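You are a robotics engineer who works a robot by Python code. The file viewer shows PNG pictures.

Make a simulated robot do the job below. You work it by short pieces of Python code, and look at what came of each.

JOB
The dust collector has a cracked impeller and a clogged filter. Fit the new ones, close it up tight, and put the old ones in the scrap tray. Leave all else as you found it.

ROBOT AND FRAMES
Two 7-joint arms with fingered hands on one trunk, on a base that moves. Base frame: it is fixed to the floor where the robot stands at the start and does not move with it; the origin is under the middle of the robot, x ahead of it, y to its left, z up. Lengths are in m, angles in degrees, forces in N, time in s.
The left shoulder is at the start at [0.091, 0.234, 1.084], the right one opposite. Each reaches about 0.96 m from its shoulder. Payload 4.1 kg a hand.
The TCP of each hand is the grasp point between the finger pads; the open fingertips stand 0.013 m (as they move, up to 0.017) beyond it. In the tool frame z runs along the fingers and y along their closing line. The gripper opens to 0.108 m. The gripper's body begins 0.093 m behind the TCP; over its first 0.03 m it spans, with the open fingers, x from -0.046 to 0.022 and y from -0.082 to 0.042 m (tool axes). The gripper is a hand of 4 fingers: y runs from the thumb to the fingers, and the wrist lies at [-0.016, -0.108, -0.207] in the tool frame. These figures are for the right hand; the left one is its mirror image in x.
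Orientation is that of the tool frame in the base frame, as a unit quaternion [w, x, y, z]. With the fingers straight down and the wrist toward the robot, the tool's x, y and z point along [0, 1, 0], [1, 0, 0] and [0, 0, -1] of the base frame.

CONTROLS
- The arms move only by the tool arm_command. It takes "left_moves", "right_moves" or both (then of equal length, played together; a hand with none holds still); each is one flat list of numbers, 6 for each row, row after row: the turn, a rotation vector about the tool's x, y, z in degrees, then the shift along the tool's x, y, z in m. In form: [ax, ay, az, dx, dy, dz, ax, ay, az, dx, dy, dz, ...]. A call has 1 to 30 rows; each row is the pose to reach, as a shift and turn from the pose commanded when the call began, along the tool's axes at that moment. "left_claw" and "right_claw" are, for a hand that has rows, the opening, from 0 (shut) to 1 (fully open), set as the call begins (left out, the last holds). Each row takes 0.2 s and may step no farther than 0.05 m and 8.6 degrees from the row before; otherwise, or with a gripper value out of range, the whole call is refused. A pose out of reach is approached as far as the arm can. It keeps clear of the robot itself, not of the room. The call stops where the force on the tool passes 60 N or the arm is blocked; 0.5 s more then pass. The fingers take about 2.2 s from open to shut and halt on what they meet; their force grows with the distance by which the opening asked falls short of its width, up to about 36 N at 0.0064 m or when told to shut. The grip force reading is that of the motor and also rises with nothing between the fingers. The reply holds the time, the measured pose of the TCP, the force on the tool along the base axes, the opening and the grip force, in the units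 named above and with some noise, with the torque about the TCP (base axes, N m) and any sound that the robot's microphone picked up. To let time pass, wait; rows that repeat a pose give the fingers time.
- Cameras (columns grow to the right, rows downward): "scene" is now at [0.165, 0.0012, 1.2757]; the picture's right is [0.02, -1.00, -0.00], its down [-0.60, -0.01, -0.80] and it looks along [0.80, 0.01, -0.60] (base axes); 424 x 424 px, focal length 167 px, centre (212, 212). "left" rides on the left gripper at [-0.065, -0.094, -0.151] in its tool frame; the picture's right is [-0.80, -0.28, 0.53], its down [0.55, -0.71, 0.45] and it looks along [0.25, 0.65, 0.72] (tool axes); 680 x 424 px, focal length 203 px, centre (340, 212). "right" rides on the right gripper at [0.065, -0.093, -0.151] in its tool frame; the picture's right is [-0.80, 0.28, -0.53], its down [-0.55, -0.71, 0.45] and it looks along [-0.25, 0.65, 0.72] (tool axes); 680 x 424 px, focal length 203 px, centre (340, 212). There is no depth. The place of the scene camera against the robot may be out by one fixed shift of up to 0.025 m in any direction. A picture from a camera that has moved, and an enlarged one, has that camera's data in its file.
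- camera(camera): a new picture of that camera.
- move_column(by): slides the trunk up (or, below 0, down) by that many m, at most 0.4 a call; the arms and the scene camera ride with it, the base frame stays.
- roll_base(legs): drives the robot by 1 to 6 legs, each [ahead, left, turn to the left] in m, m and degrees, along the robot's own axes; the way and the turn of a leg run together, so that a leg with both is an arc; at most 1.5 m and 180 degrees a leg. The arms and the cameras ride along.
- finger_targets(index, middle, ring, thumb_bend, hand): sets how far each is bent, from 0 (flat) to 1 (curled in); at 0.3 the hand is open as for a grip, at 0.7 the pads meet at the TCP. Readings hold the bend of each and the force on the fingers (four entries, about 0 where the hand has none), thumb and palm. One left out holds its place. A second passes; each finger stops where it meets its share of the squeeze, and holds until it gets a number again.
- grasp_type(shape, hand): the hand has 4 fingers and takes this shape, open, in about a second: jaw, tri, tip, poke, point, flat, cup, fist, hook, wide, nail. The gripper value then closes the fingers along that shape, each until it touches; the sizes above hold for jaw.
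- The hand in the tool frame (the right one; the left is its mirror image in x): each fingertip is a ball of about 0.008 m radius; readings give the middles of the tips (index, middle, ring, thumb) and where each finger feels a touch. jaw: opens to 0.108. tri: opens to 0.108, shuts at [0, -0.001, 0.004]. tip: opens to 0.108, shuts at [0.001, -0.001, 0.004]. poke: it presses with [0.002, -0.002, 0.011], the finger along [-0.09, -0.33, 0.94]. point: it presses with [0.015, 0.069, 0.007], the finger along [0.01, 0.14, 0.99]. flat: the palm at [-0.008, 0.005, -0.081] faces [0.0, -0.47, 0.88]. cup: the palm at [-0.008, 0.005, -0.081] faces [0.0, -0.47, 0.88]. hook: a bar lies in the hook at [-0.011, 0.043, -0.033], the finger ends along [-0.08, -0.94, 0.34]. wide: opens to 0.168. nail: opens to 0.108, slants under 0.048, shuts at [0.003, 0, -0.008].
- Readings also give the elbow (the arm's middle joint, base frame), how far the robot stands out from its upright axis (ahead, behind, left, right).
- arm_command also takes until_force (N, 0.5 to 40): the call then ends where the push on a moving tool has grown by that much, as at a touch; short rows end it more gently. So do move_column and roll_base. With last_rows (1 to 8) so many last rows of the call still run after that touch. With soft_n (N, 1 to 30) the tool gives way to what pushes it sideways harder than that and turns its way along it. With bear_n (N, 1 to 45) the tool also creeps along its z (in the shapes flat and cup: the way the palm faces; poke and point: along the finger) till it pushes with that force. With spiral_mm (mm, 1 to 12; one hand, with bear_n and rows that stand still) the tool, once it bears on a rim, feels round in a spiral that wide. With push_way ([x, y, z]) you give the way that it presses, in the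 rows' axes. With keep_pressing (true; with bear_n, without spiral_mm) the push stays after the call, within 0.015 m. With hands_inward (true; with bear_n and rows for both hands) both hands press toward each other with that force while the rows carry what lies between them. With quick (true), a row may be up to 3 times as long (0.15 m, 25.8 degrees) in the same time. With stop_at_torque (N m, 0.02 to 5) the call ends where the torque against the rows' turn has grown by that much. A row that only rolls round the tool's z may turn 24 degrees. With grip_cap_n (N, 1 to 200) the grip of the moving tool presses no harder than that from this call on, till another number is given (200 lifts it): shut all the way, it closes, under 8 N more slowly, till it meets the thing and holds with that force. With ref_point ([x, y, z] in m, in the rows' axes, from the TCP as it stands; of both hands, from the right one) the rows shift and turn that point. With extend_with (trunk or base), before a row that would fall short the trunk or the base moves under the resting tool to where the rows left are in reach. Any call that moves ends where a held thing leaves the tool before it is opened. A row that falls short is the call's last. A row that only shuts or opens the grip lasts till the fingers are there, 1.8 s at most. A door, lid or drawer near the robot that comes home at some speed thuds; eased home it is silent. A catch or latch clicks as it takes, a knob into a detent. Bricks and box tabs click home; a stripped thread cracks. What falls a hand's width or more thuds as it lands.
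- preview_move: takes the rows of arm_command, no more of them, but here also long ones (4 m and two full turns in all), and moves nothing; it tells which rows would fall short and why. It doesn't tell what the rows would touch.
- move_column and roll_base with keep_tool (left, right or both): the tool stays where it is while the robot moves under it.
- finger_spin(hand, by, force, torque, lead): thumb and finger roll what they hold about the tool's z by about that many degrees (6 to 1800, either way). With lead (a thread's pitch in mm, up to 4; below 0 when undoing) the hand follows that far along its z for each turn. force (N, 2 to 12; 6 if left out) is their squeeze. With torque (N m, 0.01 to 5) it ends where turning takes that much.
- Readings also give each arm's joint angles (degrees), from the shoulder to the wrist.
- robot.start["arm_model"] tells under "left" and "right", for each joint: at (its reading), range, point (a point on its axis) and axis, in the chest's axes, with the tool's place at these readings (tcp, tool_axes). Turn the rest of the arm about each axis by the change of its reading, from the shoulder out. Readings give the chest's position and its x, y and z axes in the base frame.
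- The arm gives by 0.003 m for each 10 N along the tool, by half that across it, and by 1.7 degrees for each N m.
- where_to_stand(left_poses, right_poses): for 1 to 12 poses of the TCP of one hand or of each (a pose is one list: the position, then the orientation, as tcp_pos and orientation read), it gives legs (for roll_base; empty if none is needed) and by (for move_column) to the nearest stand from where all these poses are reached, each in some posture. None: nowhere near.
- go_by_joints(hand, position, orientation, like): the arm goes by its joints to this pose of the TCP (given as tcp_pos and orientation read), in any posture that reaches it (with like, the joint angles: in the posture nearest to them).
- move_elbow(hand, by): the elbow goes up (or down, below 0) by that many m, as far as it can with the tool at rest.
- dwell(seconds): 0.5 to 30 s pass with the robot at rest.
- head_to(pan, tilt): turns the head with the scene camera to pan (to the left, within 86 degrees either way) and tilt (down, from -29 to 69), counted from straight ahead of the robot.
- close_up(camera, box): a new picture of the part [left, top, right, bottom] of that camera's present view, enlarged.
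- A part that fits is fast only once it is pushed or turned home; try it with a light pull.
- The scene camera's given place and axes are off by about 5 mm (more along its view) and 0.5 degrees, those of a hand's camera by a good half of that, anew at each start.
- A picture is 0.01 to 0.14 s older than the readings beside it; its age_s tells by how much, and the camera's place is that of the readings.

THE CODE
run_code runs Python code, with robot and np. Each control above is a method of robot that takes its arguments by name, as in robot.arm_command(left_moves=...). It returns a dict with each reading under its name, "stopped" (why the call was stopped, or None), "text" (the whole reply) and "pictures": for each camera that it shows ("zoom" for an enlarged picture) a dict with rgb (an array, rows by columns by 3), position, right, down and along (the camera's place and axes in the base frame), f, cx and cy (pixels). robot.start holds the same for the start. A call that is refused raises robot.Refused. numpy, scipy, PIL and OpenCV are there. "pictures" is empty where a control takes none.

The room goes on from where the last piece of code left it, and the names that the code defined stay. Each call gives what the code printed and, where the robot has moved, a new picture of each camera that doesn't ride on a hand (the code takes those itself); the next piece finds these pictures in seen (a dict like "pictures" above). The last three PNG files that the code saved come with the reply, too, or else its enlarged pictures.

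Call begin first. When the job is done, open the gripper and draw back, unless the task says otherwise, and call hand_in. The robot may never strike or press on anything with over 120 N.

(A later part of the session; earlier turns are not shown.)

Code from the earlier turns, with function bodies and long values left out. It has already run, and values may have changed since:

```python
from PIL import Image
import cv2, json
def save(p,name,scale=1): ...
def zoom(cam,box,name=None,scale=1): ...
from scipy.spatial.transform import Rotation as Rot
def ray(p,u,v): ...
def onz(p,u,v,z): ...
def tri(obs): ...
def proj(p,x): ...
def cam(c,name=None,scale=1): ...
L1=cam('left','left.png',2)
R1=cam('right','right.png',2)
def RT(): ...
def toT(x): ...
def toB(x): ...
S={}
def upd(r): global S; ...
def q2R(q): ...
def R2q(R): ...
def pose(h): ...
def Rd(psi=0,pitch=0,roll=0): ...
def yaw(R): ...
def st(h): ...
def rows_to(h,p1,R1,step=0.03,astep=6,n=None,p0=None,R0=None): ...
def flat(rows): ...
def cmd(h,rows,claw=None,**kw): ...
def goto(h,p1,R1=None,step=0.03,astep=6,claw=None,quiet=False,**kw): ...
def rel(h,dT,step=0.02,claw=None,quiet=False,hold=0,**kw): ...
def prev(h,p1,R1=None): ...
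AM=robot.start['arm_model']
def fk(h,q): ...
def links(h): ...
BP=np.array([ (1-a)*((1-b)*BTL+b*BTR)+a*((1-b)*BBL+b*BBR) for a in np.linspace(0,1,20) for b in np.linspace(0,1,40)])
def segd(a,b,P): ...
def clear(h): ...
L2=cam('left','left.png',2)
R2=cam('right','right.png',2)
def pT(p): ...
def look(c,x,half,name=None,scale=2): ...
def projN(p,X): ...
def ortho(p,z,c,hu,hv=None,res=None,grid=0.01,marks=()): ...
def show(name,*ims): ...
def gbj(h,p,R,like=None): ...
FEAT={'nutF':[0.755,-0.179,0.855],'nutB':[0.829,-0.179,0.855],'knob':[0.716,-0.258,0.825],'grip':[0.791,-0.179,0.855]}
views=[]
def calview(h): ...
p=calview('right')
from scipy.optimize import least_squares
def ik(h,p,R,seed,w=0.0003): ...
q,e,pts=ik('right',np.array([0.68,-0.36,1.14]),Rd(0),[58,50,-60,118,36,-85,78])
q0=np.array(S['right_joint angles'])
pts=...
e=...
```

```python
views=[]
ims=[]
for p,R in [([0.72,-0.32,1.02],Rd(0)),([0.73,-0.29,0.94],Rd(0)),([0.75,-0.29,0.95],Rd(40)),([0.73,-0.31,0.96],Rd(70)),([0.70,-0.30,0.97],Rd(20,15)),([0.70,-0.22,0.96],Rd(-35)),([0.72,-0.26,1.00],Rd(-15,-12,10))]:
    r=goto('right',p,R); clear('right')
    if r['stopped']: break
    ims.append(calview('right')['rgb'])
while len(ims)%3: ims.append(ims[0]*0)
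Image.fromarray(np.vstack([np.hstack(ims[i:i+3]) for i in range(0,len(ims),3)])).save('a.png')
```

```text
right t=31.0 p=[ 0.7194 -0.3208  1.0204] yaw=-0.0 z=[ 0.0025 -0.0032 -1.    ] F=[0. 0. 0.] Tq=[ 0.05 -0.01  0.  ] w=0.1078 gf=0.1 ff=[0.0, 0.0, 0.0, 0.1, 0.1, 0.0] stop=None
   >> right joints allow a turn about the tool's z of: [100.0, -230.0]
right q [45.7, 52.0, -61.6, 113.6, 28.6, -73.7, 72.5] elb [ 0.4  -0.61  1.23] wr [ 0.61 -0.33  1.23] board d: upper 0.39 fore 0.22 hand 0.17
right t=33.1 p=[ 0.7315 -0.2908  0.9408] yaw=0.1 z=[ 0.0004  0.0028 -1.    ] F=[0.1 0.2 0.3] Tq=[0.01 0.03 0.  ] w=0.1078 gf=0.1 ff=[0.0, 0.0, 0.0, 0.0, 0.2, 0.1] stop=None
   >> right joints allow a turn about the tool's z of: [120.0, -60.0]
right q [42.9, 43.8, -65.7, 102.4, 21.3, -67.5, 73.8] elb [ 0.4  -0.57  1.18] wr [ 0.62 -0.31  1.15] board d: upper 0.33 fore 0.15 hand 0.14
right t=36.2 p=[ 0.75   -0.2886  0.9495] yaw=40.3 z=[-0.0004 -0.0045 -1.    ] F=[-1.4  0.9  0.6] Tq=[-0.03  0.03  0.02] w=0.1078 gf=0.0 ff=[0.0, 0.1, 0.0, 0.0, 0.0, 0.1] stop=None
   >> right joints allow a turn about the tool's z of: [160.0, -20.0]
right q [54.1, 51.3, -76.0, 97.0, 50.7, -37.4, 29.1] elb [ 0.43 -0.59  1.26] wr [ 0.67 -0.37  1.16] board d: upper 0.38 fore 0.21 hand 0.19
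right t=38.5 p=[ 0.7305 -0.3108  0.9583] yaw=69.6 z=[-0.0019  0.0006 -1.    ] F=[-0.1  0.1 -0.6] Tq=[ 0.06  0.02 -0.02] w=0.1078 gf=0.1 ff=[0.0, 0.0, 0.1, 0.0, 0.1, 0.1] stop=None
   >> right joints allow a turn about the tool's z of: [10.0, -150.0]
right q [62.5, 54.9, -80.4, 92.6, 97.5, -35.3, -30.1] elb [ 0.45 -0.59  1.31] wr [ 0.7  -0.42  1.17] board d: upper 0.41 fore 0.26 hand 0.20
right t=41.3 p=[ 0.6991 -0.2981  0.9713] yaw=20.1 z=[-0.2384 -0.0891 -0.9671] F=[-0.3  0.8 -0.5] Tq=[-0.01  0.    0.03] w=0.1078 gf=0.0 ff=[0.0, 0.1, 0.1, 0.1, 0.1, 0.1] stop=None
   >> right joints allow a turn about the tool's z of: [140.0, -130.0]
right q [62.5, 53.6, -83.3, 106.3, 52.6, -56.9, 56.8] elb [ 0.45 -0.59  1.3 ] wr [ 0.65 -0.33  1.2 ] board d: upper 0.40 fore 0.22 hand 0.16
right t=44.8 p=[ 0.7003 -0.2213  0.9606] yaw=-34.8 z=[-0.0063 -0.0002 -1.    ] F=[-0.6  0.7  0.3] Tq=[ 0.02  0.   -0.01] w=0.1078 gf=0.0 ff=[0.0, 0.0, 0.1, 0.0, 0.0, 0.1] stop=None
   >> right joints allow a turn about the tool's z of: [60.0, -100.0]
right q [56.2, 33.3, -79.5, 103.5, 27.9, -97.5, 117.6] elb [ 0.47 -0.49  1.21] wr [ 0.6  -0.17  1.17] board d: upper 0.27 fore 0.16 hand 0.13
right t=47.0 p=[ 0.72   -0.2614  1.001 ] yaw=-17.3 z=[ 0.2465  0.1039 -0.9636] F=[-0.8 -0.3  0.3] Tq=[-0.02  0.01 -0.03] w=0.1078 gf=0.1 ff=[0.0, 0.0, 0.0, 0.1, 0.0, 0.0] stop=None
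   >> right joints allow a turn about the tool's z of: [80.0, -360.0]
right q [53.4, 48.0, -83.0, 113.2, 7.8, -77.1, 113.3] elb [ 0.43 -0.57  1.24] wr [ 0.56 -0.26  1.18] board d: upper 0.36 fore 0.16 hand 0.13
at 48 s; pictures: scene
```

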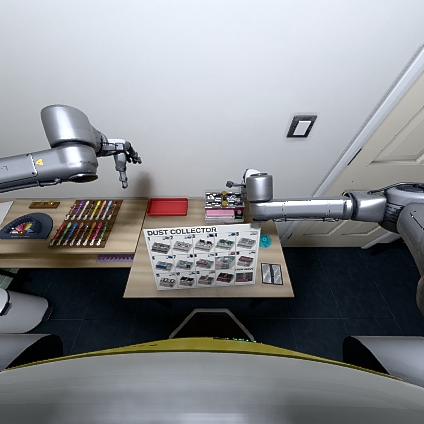

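```python
goto('right',[0.68,-0.42,1.05],Rd(20)); clear('right')
for p,R in [([0.72,-0.04,1.04],Rd(0)),([0.73,-0.07,0.97],Rd(-10)),([0.75,-0.07,0.96],Rd(-40)),([0.73,-0.05,0.97],Rd(-65)),([0.70,-0.06,0.99],Rd(-20,15)),([0.72,-0.12,1.02],Rd(20))]:
    r=goto('left',p,R,quiet=True); clear('left')
    if r['stopped']: break
    calview('left')
goto('left',[0.70,0.05,1.08],Rd(-20))
ims=[cv2.resize(v['pic']['rgb'],(340,212),interpolation=cv2.INTER_AREA) for v in views]
while len(ims)%4: ims.append(ims[0]*0)
Image.fromarray(np.vstack([np.hstack(ims[i:i+4]) for i in range(0,len(ims),4)])).save('a.png')
```

```text
right t=49.4 p=[ 0.6788 -0.4208  1.0463] yaw=20.4 z=[ 0.0125  0.0049 -0.9999] F=[ 0.2 -0.5 -0.1] Tq=[-0.02 -0.01 -0.01] w=0.1078 gf=0.1 ff=[0.0, 0.0, 0.0, 0.0, 0.0, 0.0] stop=None
   >> right joints allow a turn about the tool's z of: [120.0, -20.0]
right q [65.1, 78.5, -93.6, 119.1, 34.8, -34.5, 66.7] elb [ 0.35 -0.69  1.39] wr [ 0.58 -0.47  1.26] board d: upper 0.50 fore 0.29 hand 0.19
left q [56.3, 39.1, -69.2, 110.4, 28.7, -82.5, 82.1] elb [0.47 0.28 1.23] wr [ 0.61 -0.03  1.25] board d: upper 0.25 fore 0.21 hand 0.19
left q [53.9, 35.2, -74.0, 100.9, 25.0, -69.1, 75.2] elb [0.46 0.27 1.2 ] wr [ 0.62 -0.03  1.18] board d: upper 0.22 fore 0.16 hand 0.17
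left q [59.2, 39.6, -79.0, 95.4, 42.4, -44.3, 43.0] elb [0.48 0.28 1.24] wr [0.67 0.01 1.17] board d: upper 0.26 fore 0.19 hand 0.20
left q [69.6, 45.4, -89.7, 96.0, 74.9, -29.4, 3.9] elb [0.49 0.3  1.31] wr [0.69 0.06 1.18] board d: upper 0.33 fore 0.23 hand 0.21
left q [67.8, 40.5, -83.5, 103.4, 52.3, -64.7, 65.4] elb [0.5  0.27 1.29] wr [ 0.65 -0.02  1.22] board d: upper 0.30 fore 0.23 hand 0.17
left q [67.8, 26.3, -82.2, 100.3, 34.2, -92.8, 110.6] elb [0.52 0.19 1.26] wr [ 0.61 -0.14  1.23] board d: upper 0.23 fore 0.22 hand 0.17
left t=65.8 p=[0.7003 0.051  1.0815] yaw=-19.9 z=[ 0.0054 -0.0017 -1.    ] F=[-0.7 -0.1 -0.7] Tq=[-0.    0.02  0.01] w=0.1078 gf=0.0 ff=[0.0, 0.0, 0.1, 0.0, 0.0, 0.0] stop=None
   >> left joints allow a turn about the tool's z of: [40.0, -110.0]
at 66 s; pictures: scene, a.png
```

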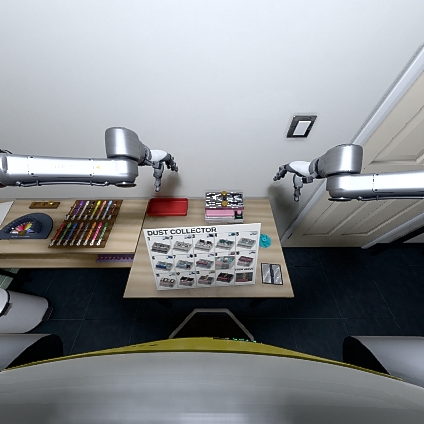

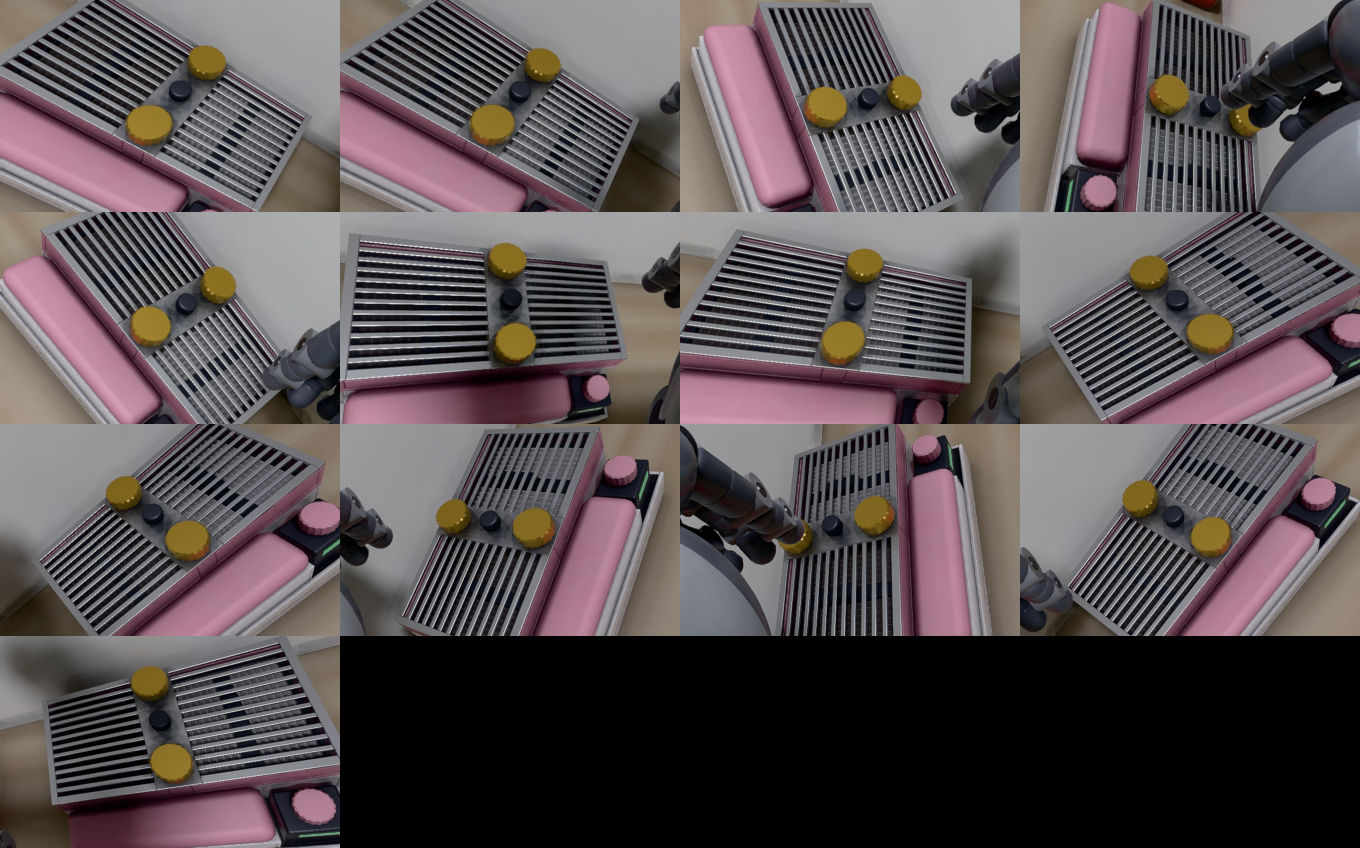

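```python
def goldmask(rgb):
    f=rgb.astype(np.float32); s=f.sum(-1)+1e-3
    return (((f[...,0]+f[...,1])/2-f[...,2])/(s/3+10)>0.55)&(f[...,1]>f[...,2]+8)&(f[...,0]>f[...,1])
def blob(mask,uv):
    m=cv2.morphologyEx(mask.astype(np.uint8),cv2.MORPH_OPEN,np.ones((3,3),np.uint8))
    n,lab,stt,cen=cv2.connectedComponentsWithStats(m)
    c=[i for i in range(1,n) if stt[i,4]>300]
    i=min(c,key=lambda i:np.linalg.norm(cen[i]-uv))
    ys,xs=np.nonzero(lab==i); return np.c_[xs,ys]+0.5
ANG=np.linspace(0,2*np.pi,24,endpoint=False);DIRS=np.c_[np.cos(ANG),np.sin(ANG)]
obs=[]
for k,v in enumerate(views):
    m=goldmask(v['pic']['rgb'])
    for j,n in enumerate(['nutF','nutB']):
        if (k in (3,10)) and j==1: continue
        P=blob(m,proj(v['pic'],FEAT[n])); obs.append((k,j,(P@DIRS.T).max(0)+0.4))
def corr(p,c):
    q=dict(p); Rc=np.c_[p['right'],p['down'],p['along']]
    q['position']=p['position']+Rc@c[:3]; Rn=Rc@Rot.from_rotvec(c[3:6]).as_matrix()
    q['right'],q['down'],q['along']=Rn.T; return q
TT=np.linspace(0,2*np.pi,48,endpoint=False)
def cyl(c,r,h):
    ring=np.c_[np.cos(TT)*r,np.sin(TT)*r,0*TT]+c
    return np.r_[ring,ring-[0,0,h]]
def res(x):
    out=[]
    for k,j,sup in obs:
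        v=views[k]; p=corr(v['pic'],x[0:6] if v['h']=='right' else x[6:12])
        c=np.r_[x[12+2*j:14+2*j],x[16]]
        a,b=projN(p,cyl(c,x[17],x[18])); sc=((c-p['position'])@p['along'])/p['f']*1000
        out.append(((np.c_[a,b]@DIRS.T).max(0)-sup)*sc)
    return np.r_[np.concatenate(out),x[0:3]/0.003,x[3:6]/0.005,x[6:9]/0.003,x[9:12]/0.005]
x0=np.r_[np.zeros(12),0.755,-0.179,0.829,-0.179,0.855,0.015,0.012]
s=least_squares(res,x0,loss='soft_l1',f_scale=0.5,x_scale=0.001); x=s.x
print(x[:3]*1000,np.degrees(x[3:6]),x[6:9]*1000,np.degrees(x[9:12]));print(x[12:])
rr=res(x)[:-12].reshape(len(obs),-1)
for o,r_ in zip(obs,rr): print(o[0],o[1],'rms %.2f'%np.sqrt((r_**2).mean()),(r_@DIRS/12).round(2))
```

```text
[-2.0127 -0.5766  3.385 ] [-0.0932 -0.1086 -0.1191] [10.0762  3.1032 -3.8456] [-0.2201 -1.5298 -0.3181]
[ 0.7518 -0.1892  0.824  -0.1882  0.8551  0.0143  0.0107]
0 0 rms 0.53 [ 0.53 -0.16]
0 1 rms 0.86 [ 0.58 -0.98]
1 0 rms 0.60 [ 0.55 -0.47]
1 1 rms 1.10 [ 0.46 -1.42]
2 0 rms 0.28 [0.05 0.08]
2 1 rms 0.53 [ 0.07 -0.64]
3 0 rms 0.54 [ 0.06 -0.57]
4 0 rms 0.90 [-0.48  1.12]
4 1 rms 0.45 [-0.35  0.39]
5 0 rms 0.75 [-0.4   0.57]
5 1 rms 0.62 [-0.62  0.39]
6 0 rms 0.82 [-0.18  1.03]
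6 1 rms 0.35 [-0.21  0.18]
7 0 rms 0.53 [-0.61  0.22]
7 1 rms 0.44 [-0.45 -0.27]
8 0 rms 0.32 [-0.1  0.2]
8 1 rms 0.35 [ 0.37 -0.11]
9 0 rms 0.32 [-0.21 -0.26]
9 1 rms 0.42 [ 0.42 -0.12]
10 0 rms 0.63 [-0.77  0.12]
11 0 rms 0.33 [-0.24 -0.14]
11 1 rms 0.38 [0.26 0.18]
12 0 rms 1.02 [1.06 0.56]
12 1 rms 0.76 [ 0.99 -0.24]
at 66 s; pictures: none, as the robot has not moved
```

```python
for i in range(5):
    upd(robot.dwell(seconds=0.5)); p=pT(cam('right')); P,R=pose('right')
    print(P,R[:,2],p['position'],p['along'],R.T@(p['position']-P),S['robot x, y, heading'],S['chest position'])
for v in views:
    P,R=v['pose'];p=v['pic'];print(v['h'],R.T@(p['position']-P),R.T@p['along'],R.T@p['right'],p['f'],p['cx'],p['cy'])
```

```text
[ 0.6791 -0.4192  1.0475] [ 0.011   0.0062 -0.9999] [ 0.5674 -0.3917  1.198 ] [ 0.7033 -0.0037 -0.7108] [ 0.0648 -0.0933 -0.1515] [0.093, -0.0977, 14.3] [0.1004, -0.0961, 1.3702]
[ 0.6793 -0.4193  1.0473] [ 0.011   0.0062 -0.9999] [ 0.5676 -0.392   1.1979] [ 0.7031 -0.0037 -0.711 ] [ 0.0647 -0.0934 -0.1516] [0.093, -0.0977, 14.3] [0.1006, -0.0962, 1.3702]
[ 0.6793 -0.4194  1.0472] [ 0.011   0.0062 -0.9999] [ 0.5677 -0.392   1.1978] [ 0.7031 -0.0037 -0.711 ] [ 0.0648 -0.0933 -0.1516] [0.093, -0.0977, 14.3] [0.1007, -0.0962, 1.3702]
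[ 0.6793 -0.4194  1.0473] [ 0.011   0.0062 -0.9999] [ 0.5677 -0.392   1.1979] [ 0.7032 -0.0037 -0.711 ] [ 0.0648 -0.0933 -0.1516] [0.093, -0.0977, 14.3] [0.1007, -0.0962, 1.3702]
[ 0.6792 -0.4194  1.0473] [ 0.011   0.0062 -0.9999] [ 0.5677 -0.392   1.1979] [ 0.7031 -0.0037 -0.711 ] [ 0.0648 -0.0932 -0.1516] [0.093, -0.0977, 14.3] [0.1006, -0.0962, 1.3702]
right [ 0.0664 -0.0928 -0.1516] [-0.2496  0.649   0.7186] [-0.7953  0.286  -0.5345] 785.4 799.1 197.7
right [ 0.0665 -0.0936 -0.1504] [-0.2497  0.6484  0.7191] [-0.7963  0.2851 -0.5335] 643.0 638.8 226.7
right [ 0.066  -0.0938 -0.1509] [-0.2507  0.6489  0.7184] [-0.7981  0.2816 -0.5328] 748.0 541.1 231.0
right [ 0.0665 -0.0932 -0.1514] [-0.2467  0.65    0.7186] [-0.7981  0.2845 -0.5311] 874.9 400.8 215.4
right [ 0.0658 -0.0923 -0.1525] [-0.249   0.6494  0.7185] [-0.7973  0.2837 -0.5328] 806.5 524.3 354.8
right [ 0.0656 -0.0949 -0.1524] [-0.2472  0.6515  0.7172] [-0.7988  0.2819 -0.5314] 702.0 603.3 160.1
right [ 0.0663 -0.0941 -0.1511] [-0.2485  0.6496  0.7185] [-0.7983  0.2827 -0.5318] 734.0 681.8 0.7
left [-0.0632 -0.0938 -0.1503] [0.244  0.6487 0.7209] [-0.7995 -0.2862  0.528 ] 806.1 -178.1 195.7
left [-0.0645 -0.0936 -0.1517] [0.2497 0.6503 0.7175] [-0.7976 -0.282   0.5333] 719.2 -12.3 245.5
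left [-0.0637 -0.0938 -0.1507] [0.2489 0.6491 0.7188] [-0.7953 -0.2866  0.5342] 778.8 99.0 265.5
left [-0.0658 -0.0953 -0.1517] [0.2484 0.6498 0.7184] [-0.7989 -0.2818  0.5312] 913.8 240.8 259.7
left [-0.0644 -0.0946 -0.1494] [0.2504 0.6503 0.7171] [-0.7974 -0.2814  0.5337] 842.4 98.3 396.4
left [-0.0636 -0.093  -0.1499] [0.2472 0.6503 0.7184] [-0.7988 -0.2829  0.5308] 766.0 -44.0 88.6
at 68 s; pictures: scene
```

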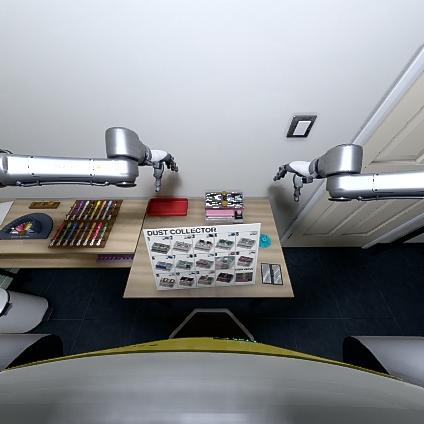

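```python
MOUNT={}
for h in ['right','left']:
    vs=[v for v in views if v['h']==h]
    t=np.mean([v['pose'][1].T@(v['pic']['position']-v['pose'][0]) for v in vs],0)
    Rm=Rot.from_matrix([v['pose'][1].T@np.c_[v['pic']['right'],v['pic']['down'],v['pic']['along']] for v in vs]).mean().as_matrix()
    MOUNT[h]=(t,Rm); print(h,t,Rm.T)
def fromtcp(v,w):
    P,R=v['pose'];t,Rm=MOUNT[v['h']];p=dict(v['pic'])
    Rc=np.c_[p['right'],p['down'],p['along']]
    Rn=Rot.from_matrix([Rc,R@Rm]).mean(weights=[1-w+1e-9,w+1e-9]).as_matrix()
    p['position']=(1-w)*p['position']+w*(P+R@t);p['right'],p['down'],p['along']=Rn.T;return p
def fit(w,pw=4):
    pics=[fromtcp(v,w) for v in views]
    def res(x):
        out=[]
        for k,j,sup in obs:
            v=views[k]; p=corr(pics[k],x[0:6] if v['h']=='right' else x[6:12])
            c=np.r_[x[12+2*j:14+2*j],x[16]]
            a,b=projN(p,cyl(c,x[17],x[18])); sc=((c-p['position'])@p['along'])/p['f']*1000
            out.append(((np.c_[a,b]@DIRS.T).max(0)-sup)*sc)
        return np.r_[np.concatenate(out),pw*x[0:3]/0.003,pw*x[3:6]/0.005,pw*x[6:9]/0.003,pw*x[9:12]/0.005]
    s=least_squares(res,x0,x_scale=0.001); x=s.x
    rr=res(x)[:-12].reshape(len(obs),-1)
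    print(w,'rms',np.sqrt((rr**2).mean()),x[:3]*1000,np.degrees(x[3:6]),x[6:9]*1000,np.degrees(x[9:12]),x[12:])
    return x,pics
for w in (1,0.5,0): x,pics=fit(w,1.5)
ims=[]
for k,v in enumerate(views[:12]):
    p=corr(pics[k],x[0:6] if v['h']=='right' else x[6:12]); im=v['pic']['rgb'].copy()
    m=goldmask(im).astype(np.uint8); cs,_=cv2.findContours(m,cv2.RETR_EXTERNAL,cv2.CHAIN_APPROX_NONE); cv2.drawContours(im,cs,-1,(0,255,0),1)
    for j in (0,1):
        a,b=projN(p,cyl(np.r_[x[12+2*j:14+2*j],x[16]],x[17],x[18]))
        for aa,bb in zip(a,b): im[int(bb),int(aa)]=(255,0,0)
    ims.append(im[60:360,200:540])
Image.fromarray(np.vstack([np.hstack(ims[i:i+4]) for i in range(0,12,4)])).save('a.png')
```

```text
right [ 0.0662 -0.0935 -0.1515] [[-0.7974  0.2837 -0.5326]
 [-0.5497 -0.7054  0.4474]
 [-0.2488  0.6496  0.7185]]
left [-0.0642 -0.094  -0.1506] [[-0.7979 -0.2835  0.5319]
 [ 0.5493 -0.7053  0.4481]
 [ 0.2481  0.6498  0.7185]]
1 rms 0.6072144827953447 [-1.7575 -0.1021  1.8214] [0.0815 0.0974 0.1144] [ 0.9177  0.3787 -1.4176] [-0.4424 -0.0499 -0.3036] [ 0.752  -0.1894  0.8234 -0.1887  0.8577  0.0143  0.0104]
0.5 rms 0.5500051778354706 [-1.8195 -0.57    2.3638] [-0.0224  0.0046  0.014 ] [ 3.2013  1.5696 -1.9488] [-0.3358 -0.4101 -0.2996] [ 0.7519 -0.1892  0.8236 -0.1885  0.8567  0.0143  0.0105]
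0 rms 0.6540573404264486 [-1.8313 -1.0853  2.8929] [-0.1277 -0.0913 -0.0853] [ 5.4712  2.696  -2.5029] [-0.2316 -0.7713 -0.2916] [ 0.7519 -0.189   0.8237 -0.1882  0.8558  0.0143  0.0106]
at 68 s; pictures: a.png
```

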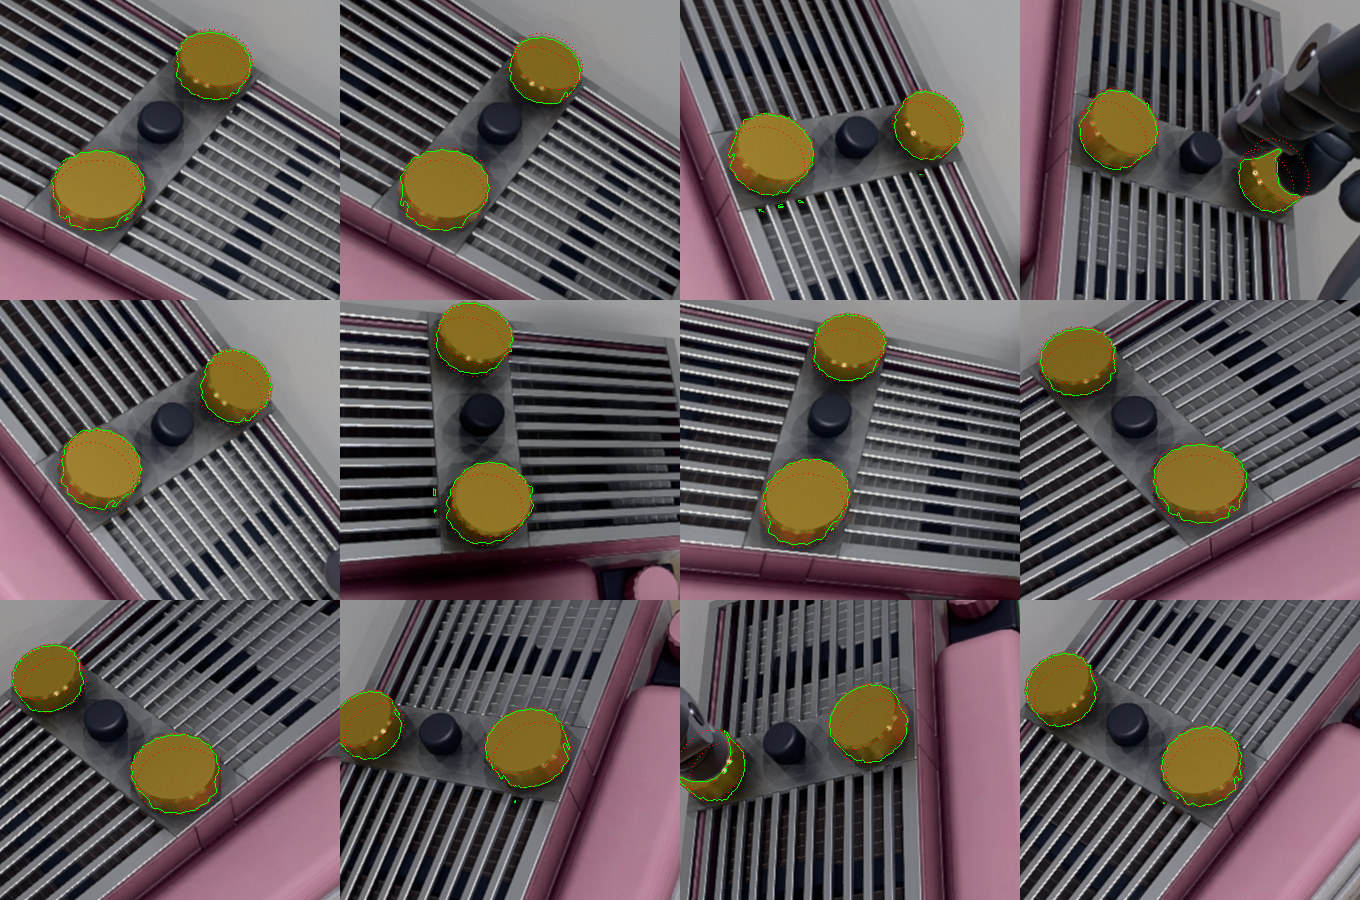

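```python
XC,_=fit(0.5,1.5)
CORR={'right':XC[0:6],'left':XC[6:12]}
def fixp(p,h):
    if h=='scene': return p
    return corr(fromtcp({'h':h,'pose':pose(h),'pic':p},0.5),CORR[h])
_look=look
def look(c,x,half,name=None,scale=2): return fixp(_look(c,x,half,name,scale),c)
def full(c,name=None,scale=2): return fixp(pT(cam(c,name,scale)),c)
# commanded-pose tracking
CMD={}
def sync(h): CMD[h]=pose(h)
r=upd(robot.grasp_type(shape='tip',hand='right')); print(S['right_fingertips'],S['right_bend'])
goto('right',[0.72,-0.30,1.02],Rd(0),claw=0.04/0.108); upd(robot.dwell(seconds=1.5)); st('right');print(S['right_fingertips'],S['right_bend'])
goto('left',[0.74,-0.06,1.0],Rd(-60)); clear('left');clear('right')
A=look('left',[0.72,-0.30,1.08],0.13,'a.png'); B=full('right','b.png'); C=full('left','c.png')
```

```text
0.5 rms 0.5500051778354706 [-1.8195 -0.57    2.3638] [-0.0224  0.0046  0.014 ] [ 3.2013  1.5696 -1.9488] [-0.3358 -0.4101 -0.2996] [ 0.7519 -0.1892  0.8236 -0.1885  0.8567  0.0143  0.0105]
[[0.0011, 0.0575, 0.0051], [-0.0097, -0.0044, -0.0489], [-0.0272, -0.0084, -0.0552], [-0.0065, -0.0609, 0.002]] [0.32, 0.92, 0.93, 0.31]
right t=70.7 p=[ 0.7237 -0.2994  1.0205] yaw=-0.4 z=[-0.01   -0.0001 -1.    ] F=[ 0.1  0.4 -0.1] Tq=[ 0.01 -0.04 -0.03] w=0.0406 gf=0.1 ff=[0.0, 0.0, 0.1, 0.0, 0.0, 0.1] stop=None
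   >> right joints allow a turn about the tool's z of: [100.0, -50.0]
right t=72.2 p=[ 0.724  -0.3015  1.0205] yaw=-0.3 z=[-0.0088 -0.0017 -1.    ] F=[-0.3  0.5  0.4] Tq=[-0.    0.03  0.  ] w=0.0406 gf=0.1 ff=[0.0, 0.0, 0.0, 0.1, 0.1, 0.1] stop=None
[[-0.0004, 0.0272, 0.0048], [-0.0099, -0.0034, -0.051], [-0.0267, -0.0078, -0.0602], [-0.0016, -0.0277, 0.0033]] [0.55, 0.93, 0.95, 0.55]
left t=74.7 p=[ 0.7411 -0.0609  0.9997] yaw=-60.0 z=[ 0.0012  0.0062 -1.    ] F=[ 0.5 -0.6  0.2] Tq=[-0.   -0.01 -0.02] w=0.1078 gf=0.1 ff=[0.0, 0.0, 0.1, 0.1, 0.0, 0.0] stop=None
   >> left joints allow a turn about the tool's z of: [0.0, -170.0]
left q [76.2, 45.2, -96.1, 97.5, 68.5, -27.4, 19.6] elb [0.5  0.29 1.35] wr [0.7  0.04 1.21] board d: upper 0.35 fore 0.26 hand 0.22
right q [66.6, 56.5, -90.2, 113.3, 31.5, -62.4, 92.2] elb [ 0.45 -0.6   1.33] wr [ 0.61 -0.32  1.23] board d: upper 0.43 fore 0.22 hand 0.17
at 75 s; pictures: scene, a.png, b.png, c.png
```

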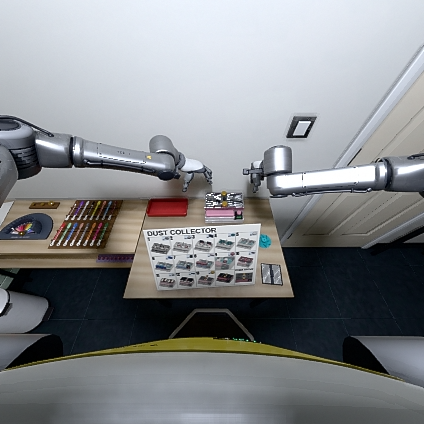

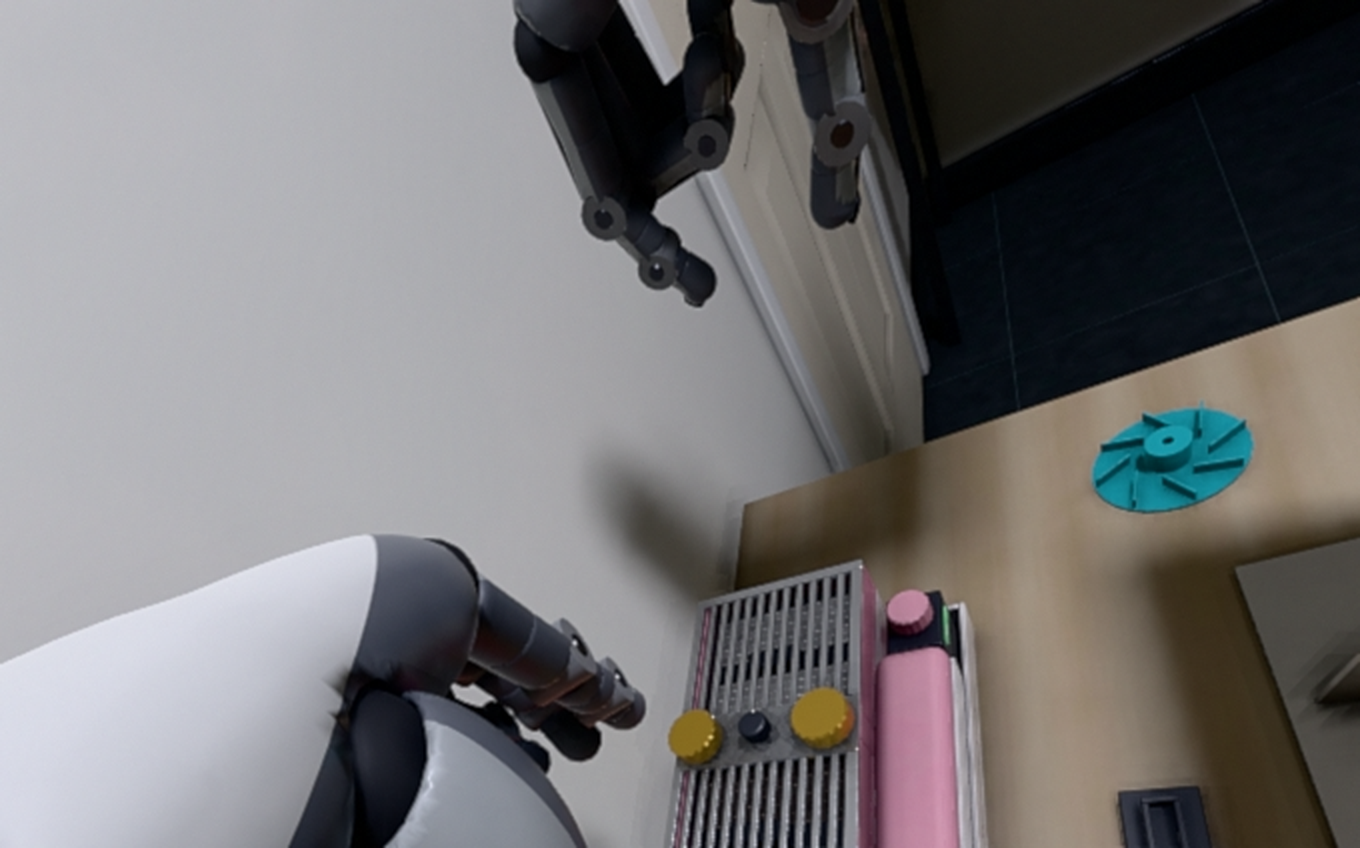

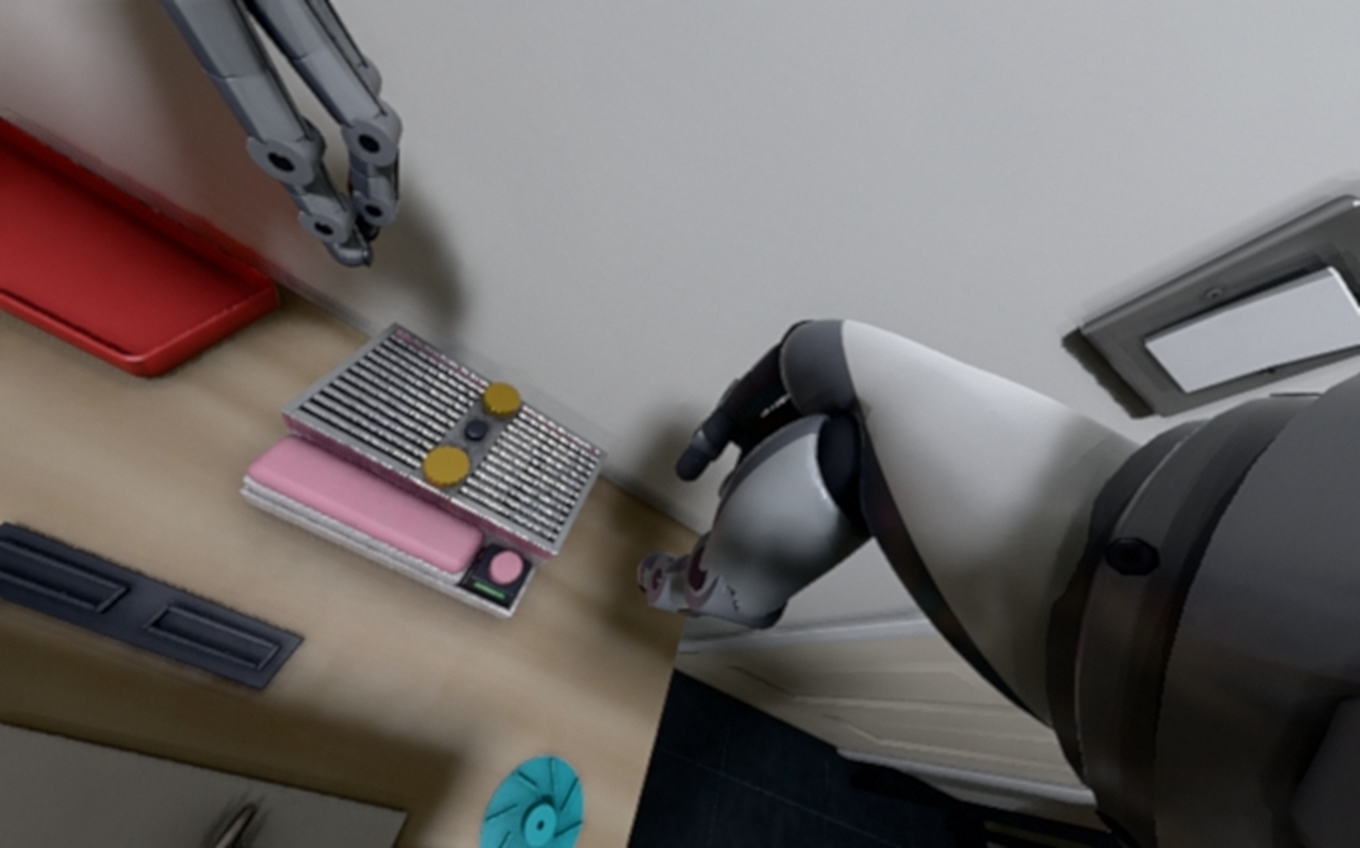

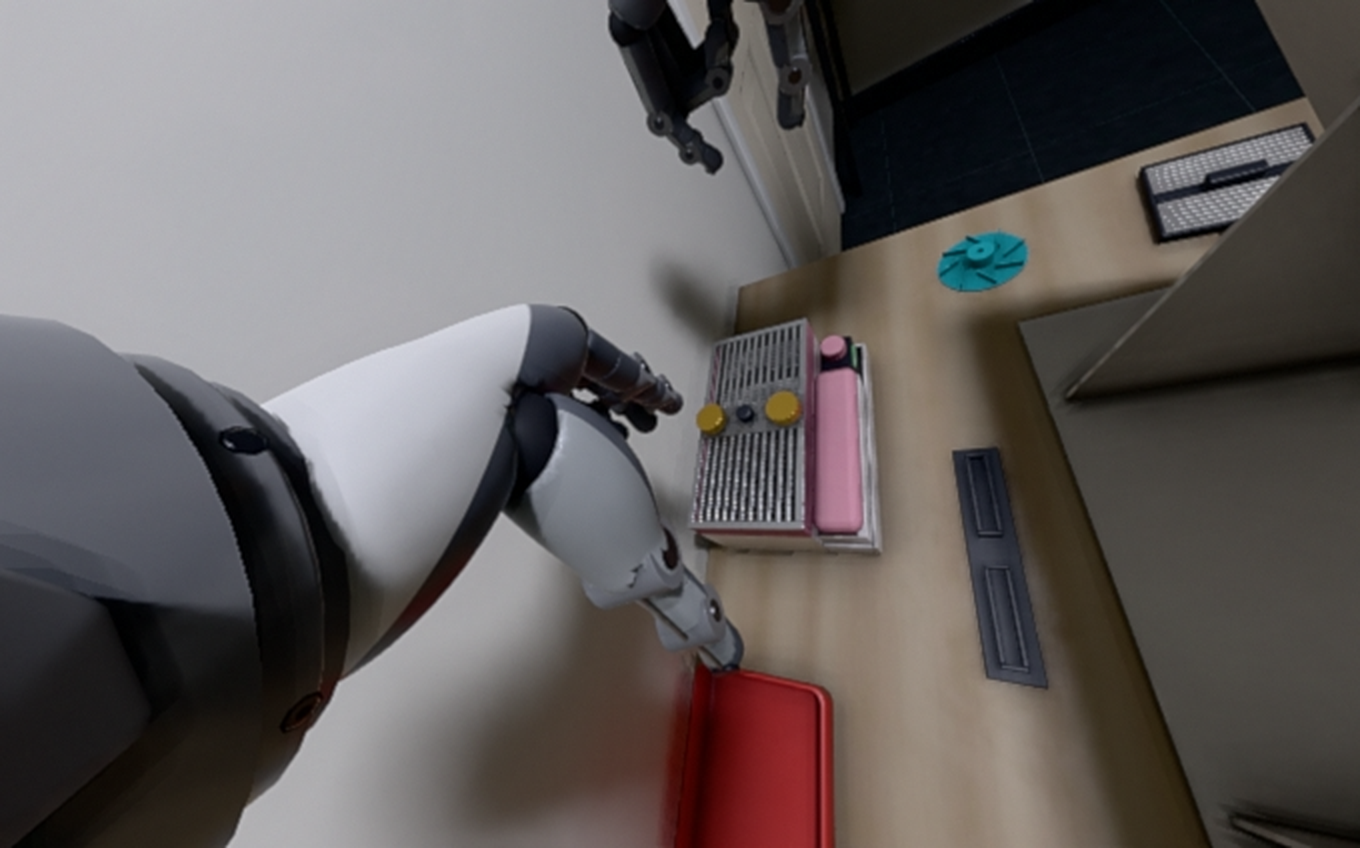

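```python
P,R=pose('right')
def onplane(p,u,v,P0,n):
    o,d=ray(p,u,v); return o+d*((P0-o)@n)/(d@n)
for n,(a,b,xx) in dict(mcp=(515,40,0.01),pip=(583,222,0.005),dip=(640,280,0.003),tip=(695,306,0),tipin=(715,280,0),th=(835,227,0),thin=(811,205,0),thk=(868,135,0)).items():
    print(n,R.T@(onplane(A,a/2,b/2,P+R[:,0]*xx,R[:,0])-P))
def old(p,h): return corr(pT(p),CORR[h])
print('wall',tri([(B,1062/2,345/2),(old(R2,'right'),917/2,340/2),(old(R1,'right'),637/2,238/2),(old(L1,'left'),950/2,121/2)]))
print('table BR',tri([(C,739/2,288/2),(old(R2,'right'),663/2,520/2),(old(L2,'left'),1163/2,255/2),(old(R1,'right'),556/2,410/2)]))
print('strip',tri([(C,953/2,451/2),(old(R2,'right'),289/2,595/2),(old(L2,'left'),1076/2,617/2),(B,304/2,639/2)]))
print('boardbase',tri([(C,1019/2,322/2),(old(R2,'right'),376/2,741/2),(B,405/2,811/2)]))
print('grille FR',tri([(C,806/2,319/2),(old(R2,'right'),508/2,528/2),(B,555/2,553/2),(old(L2,'left'),1128/2,398/2)]))
show('o.png',ortho(C,0.767,[0.62,-0.17],0.30,0.32,grid=0.02),ortho(old(L1,'left'),0.767,[0.6,-0.1],0.30,0.40,grid=0.02))
```

```text
mcp [ 0.01    0.0379 -0.0867]
pip [ 0.005   0.0531 -0.0337]
dip [ 0.003   0.0465 -0.0048]
tip [-0.      0.0333  0.0161]
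tipin [-0.      0.021   0.0107]
th [ 0.     -0.0267  0.0144]
thin [-0.     -0.0218  0.0035]
thk [-0.     -0.0455 -0.007 ]
wall (array([ 0.8768, -0.4378,  1.1399]), [0.0050789745526840365, 0.002131647044076691, 0.0030115526920460496, 0.004059663775260675])
table BR (array([ 0.87  , -0.4652,  0.7538]), [0.0010244069648664552, 0.0006157711165889145, 0.0005383192690755238, 0.0019265399564366934])
strip (array([ 0.6333, -0.1766,  0.7622]), [0.00046587031133827706, 0.001271901736691921, 0.0006127678121566903, 0.0014462026600704201])
boardbase (array([ 0.5708, -0.2962,  0.7646]), [0.0007247387237175449, 0.0005334613063860802, 0.00030134355889113615])
grille FR (array([ 0.7366, -0.2903,  0.8437]), [0.001017963260655218, 0.002481978204882776, 0.0008801008970147652, 0.0013237780225914438])
at 75 s; pictures: o.png
```

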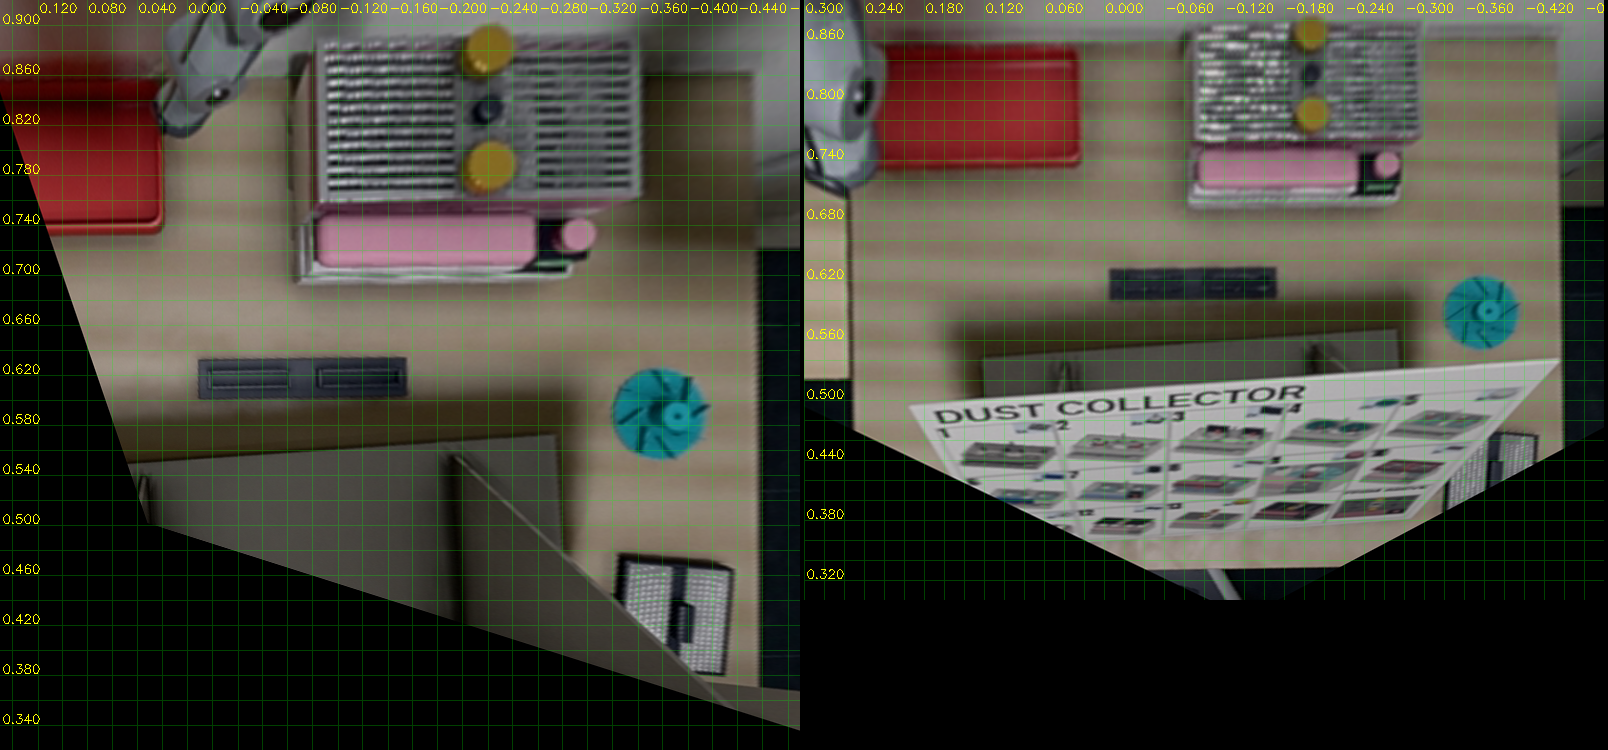

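```python
CMD={}
def blend(h,pp,Rp,k=0.35):
    pm,Rm=pose(h)
    if np.linalg.norm(pm-pp)>0.004 or np.linalg.norm(Rot.from_matrix(Rp.T@Rm).as_rotvec())>0.025: k=1
    CMD[h]=(pp+k*(pm-pp), Rp@Rot.from_rotvec(k*Rot.from_matrix(Rp.T@Rm).as_rotvec()).as_matrix())
def cpose(h): return CMD.get(h) or pose(h)
def sync(h): CMD[h]=pose(h)
def go(h,p1=None,R1=None,d=None,step=0.03,astep=6,claw=None,hold=1,quiet=False,k=0.35,**kw):
    p0,R0=cpose(h)
    if R1 is None: R1=R0
    if p1 is None: p1=p0+(np.zeros(3) if d is None else np.asarray(d,float))
    p1=np.asarray(p1,float)
    while True:
        p0,R0=cpose(h)
        rows=rows_to(h,p1,R1,step,astep,p0=p0,R0=R0); rows+=[rows[-1]]*hold
        more=len(rows)-hold>30; rows=rows[:30]
        r=cmd(h,rows,claw,**kw)
        bad=r['stopped'] or 'out of reach' in r['text']
        if bad or 'bear_n' in kw or 'soft_n' in kw: sync(h); break
        l=np.array(rows[-1]); blend(h,p0+R0@l[3:],R0@Rot.from_rotvec(l[:3],degrees=True).as_matrix(),k)
        if not more: break
    if not quiet or bad: st(h)
    return r
def st(h):
    p,R=pose(h)
    print(f"{h} t={S['time']} p={p} yaw={yaw(R):.1f} z={R[:,2].round(3)} F={toT(S[h+'_wrist_force']).round(1)} Tq={toT(S[h+'_torque']).round(2)} w={S[h+'_grip_width']} gf={S[h+'_gripper_force']} ff={S[h+'_finger forces']} stop={S.get('stopped')}")
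    for l in S['text'].split('\n'):
        k=l.split(':')[0]
        if 'joints allow a turn' in l: continue
        if not (k.startswith('left_') or k.startswith('right_') or k in ('time','trunk travel left (down, up)','robot x, y, heading','stands out','chest position','chest axes','head pan, tilt')): print('   >>',l)
def pred(h,p,R):
    q,e,pts=ik(h,np.asarray(p,float),R,S[h+'_joint angles'])
    print('pred',h,q.round(0),'err %.4f'%e,'elb',pts[3].round(2),'wr',pts[5].round(2),'board d: upper %.2f fore %.2f hand %.2f'%(segd(pts[1],pts[3],BP),segd(pts[3],pts[5],BP),segd(pts[5],pts[7],BP)))
NF=np.array([0.7519,-0.1892,0.8567]);NB=np.array([0.8236,-0.1885,0.8567])
pred('left',[0.76,0.0,0.90],Rd(-75,-30))
for ps in (60,75,90): pred('right',NF,Rd(ps))
for ps in (-45,-60,-75): pred('right',NB,Rd(ps))
for ps in (45,60,-90): pred('left',NB,Rd(ps))
pred('right',[0.70,-0.40,0.77],Rd(60))
```

```text
pred left [  66.   38. -121.   62.   46.   45.   32.] err 0.0000 elb [0.49 0.27 1.26] wr [0.72 0.19 1.03] board d: upper 0.27 fore 0.19 hand 0.23
pred right [  66.   34. -100.   77.   75.  -17.    5.] err 0.0001 elb [ 0.5  -0.48  1.26] wr [ 0.71 -0.29  1.06] board d: upper 0.30 fore 0.16 hand 0.19
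pred right [ 52.  29. -66.  69.  85. -45. -39.] err 0.0001 elb [ 0.47 -0.47  1.18] wr [ 0.74 -0.3   1.06] board d: upper 0.24 fore 0.15 hand 0.21
pred right [ 52.  23. -55.  58.  89. -60. -63.] err 0.0001 elb [ 0.47 -0.43  1.17] wr [ 0.77 -0.3   1.06] board d: upper 0.21 fore 0.14 hand 0.24
pred right [ 64.  10. -92.  48.  41. -72. 117.] err 0.0000 elb [ 0.5  -0.33  1.2 ] wr [ 0.74 -0.12  1.06] board d: upper 0.18 fore 0.14 hand 0.22
pred right [ 66.   0. -95.  31.  51. -74. 121.] err 0.0001 elb [ 0.49 -0.26  1.2 ] wr [ 0.76 -0.1   1.06] board d: upper 0.18 fore 0.14 hand 0.24
pred right [  72.   -6. -123.   21.   87.  -71.  130.] err 0.0088 elb [ 0.48 -0.22  1.22] wr [ 0.76 -0.1   1.07] board d: upper 0.20 fore 0.15 hand 0.25
pred left [  74.  -16. -135.   21.   88.  -57.  117.] err 0.0145 elb [ 0.45 -0.07  1.22] wr [ 0.71 -0.23  1.07] board d: upper 0.20 fore 0.13 hand 0.20
pred left [  74.  -16. -131.   21.   89.  -63.  127.] err 0.0262 elb [ 0.45 -0.07  1.22] wr [ 0.71 -0.24  1.07] board d: upper 0.20 fore 0.14 hand 0.20
pred left [ 66.  -1. -53.  21.  91. -51. -74.] err 0.0243 elb [0.49 0.02 1.22] wr [ 0.79 -0.07  1.07] board d: upper 0.19 fore 0.16 hand 0.28
pred right [  56.   45. -116.   61.   17.   20.   56.] err 0.0000 elb [ 0.44 -0.57  1.23] wr [ 0.66 -0.5   0.98] board d: upper 0.35 fore 0.23 hand 0.25
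at 75 s; pictures: none, as the robot has not moved
```

```python
sync('left');sync('right')
go('left',[0.68,0.03,1.06],Rd(-60),quiet=True)
go('right',[0.68,-0.32,1.06],Rd(30),quiet=True)
upd(robot.roll_base(legs=[[0.03,0.02,0]])); print(S['stopped'],S['robot x, y, heading'],toT(S['chest position']))
upd(robot.move_column(by=-0.06)); print(S['stopped'],toT(S['chest position']))
sync('left');sync('right')
upd(robot.grasp_type(shape='tip',hand='left'))
go('left',[0.74,0.02,0.93],Rd(-70,-25),claw=0.3); clear('left')
go('right',NF+[0,0,0.05],Rd(70),claw=0.042/0.108); clear('right')
upd(robot.dwell(seconds=1))
A=look('left',NF+[0,0,0.02],0.06,'a.png');B=look('right',NF,0.06,'b.png');C=full('left','c.png',1)
```

```text
None [0.1251, -0.0702, 14.4] [ 0.1061 -0.0965  1.3658]
None [ 0.1037 -0.0992  1.3016]
left t=84.6 p=[0.7396 0.0206 0.9292] yaw=-69.6 z=[ 0.146 -0.401 -0.904] F=[0.7 0.4 0.4] Tq=[-0.01 -0.01 -0.04] w=0.035 gf=0.0 ff=[0.1, 0.0, 0.0, 0.0, 0.0, 0.0] stop=None
left q [51.8, 56.5, -67.6, 99.7, 114.9, -21.3, -49.3] elb [0.44 0.4  1.2 ] wr [0.69 0.2  1.07] board d: upper 0.31 fore 0.19 hand 0.20
right t=87.3 p=[ 0.7545 -0.1869  0.9075] yaw=70.0 z=[ 0.  0. -1.] F=[-0.2 -0.4 -0.8] Tq=[-0.02  0.    0.  ] w=0.0422 gf=0.1 ff=[0.0, 0.0, 0.0, 0.0, 0.1, 0.0] stop=None
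right q [99.0, 35.3, -140.1, 95.4, 77.6, 11.5, 23.0] elb [ 0.56 -0.41  1.39] wr [ 0.73 -0.29  1.12] board d: upper 0.37 fore 0.22 hand 0.21
at 88 s; pictures: scene, a.png, b.png, c.png
```

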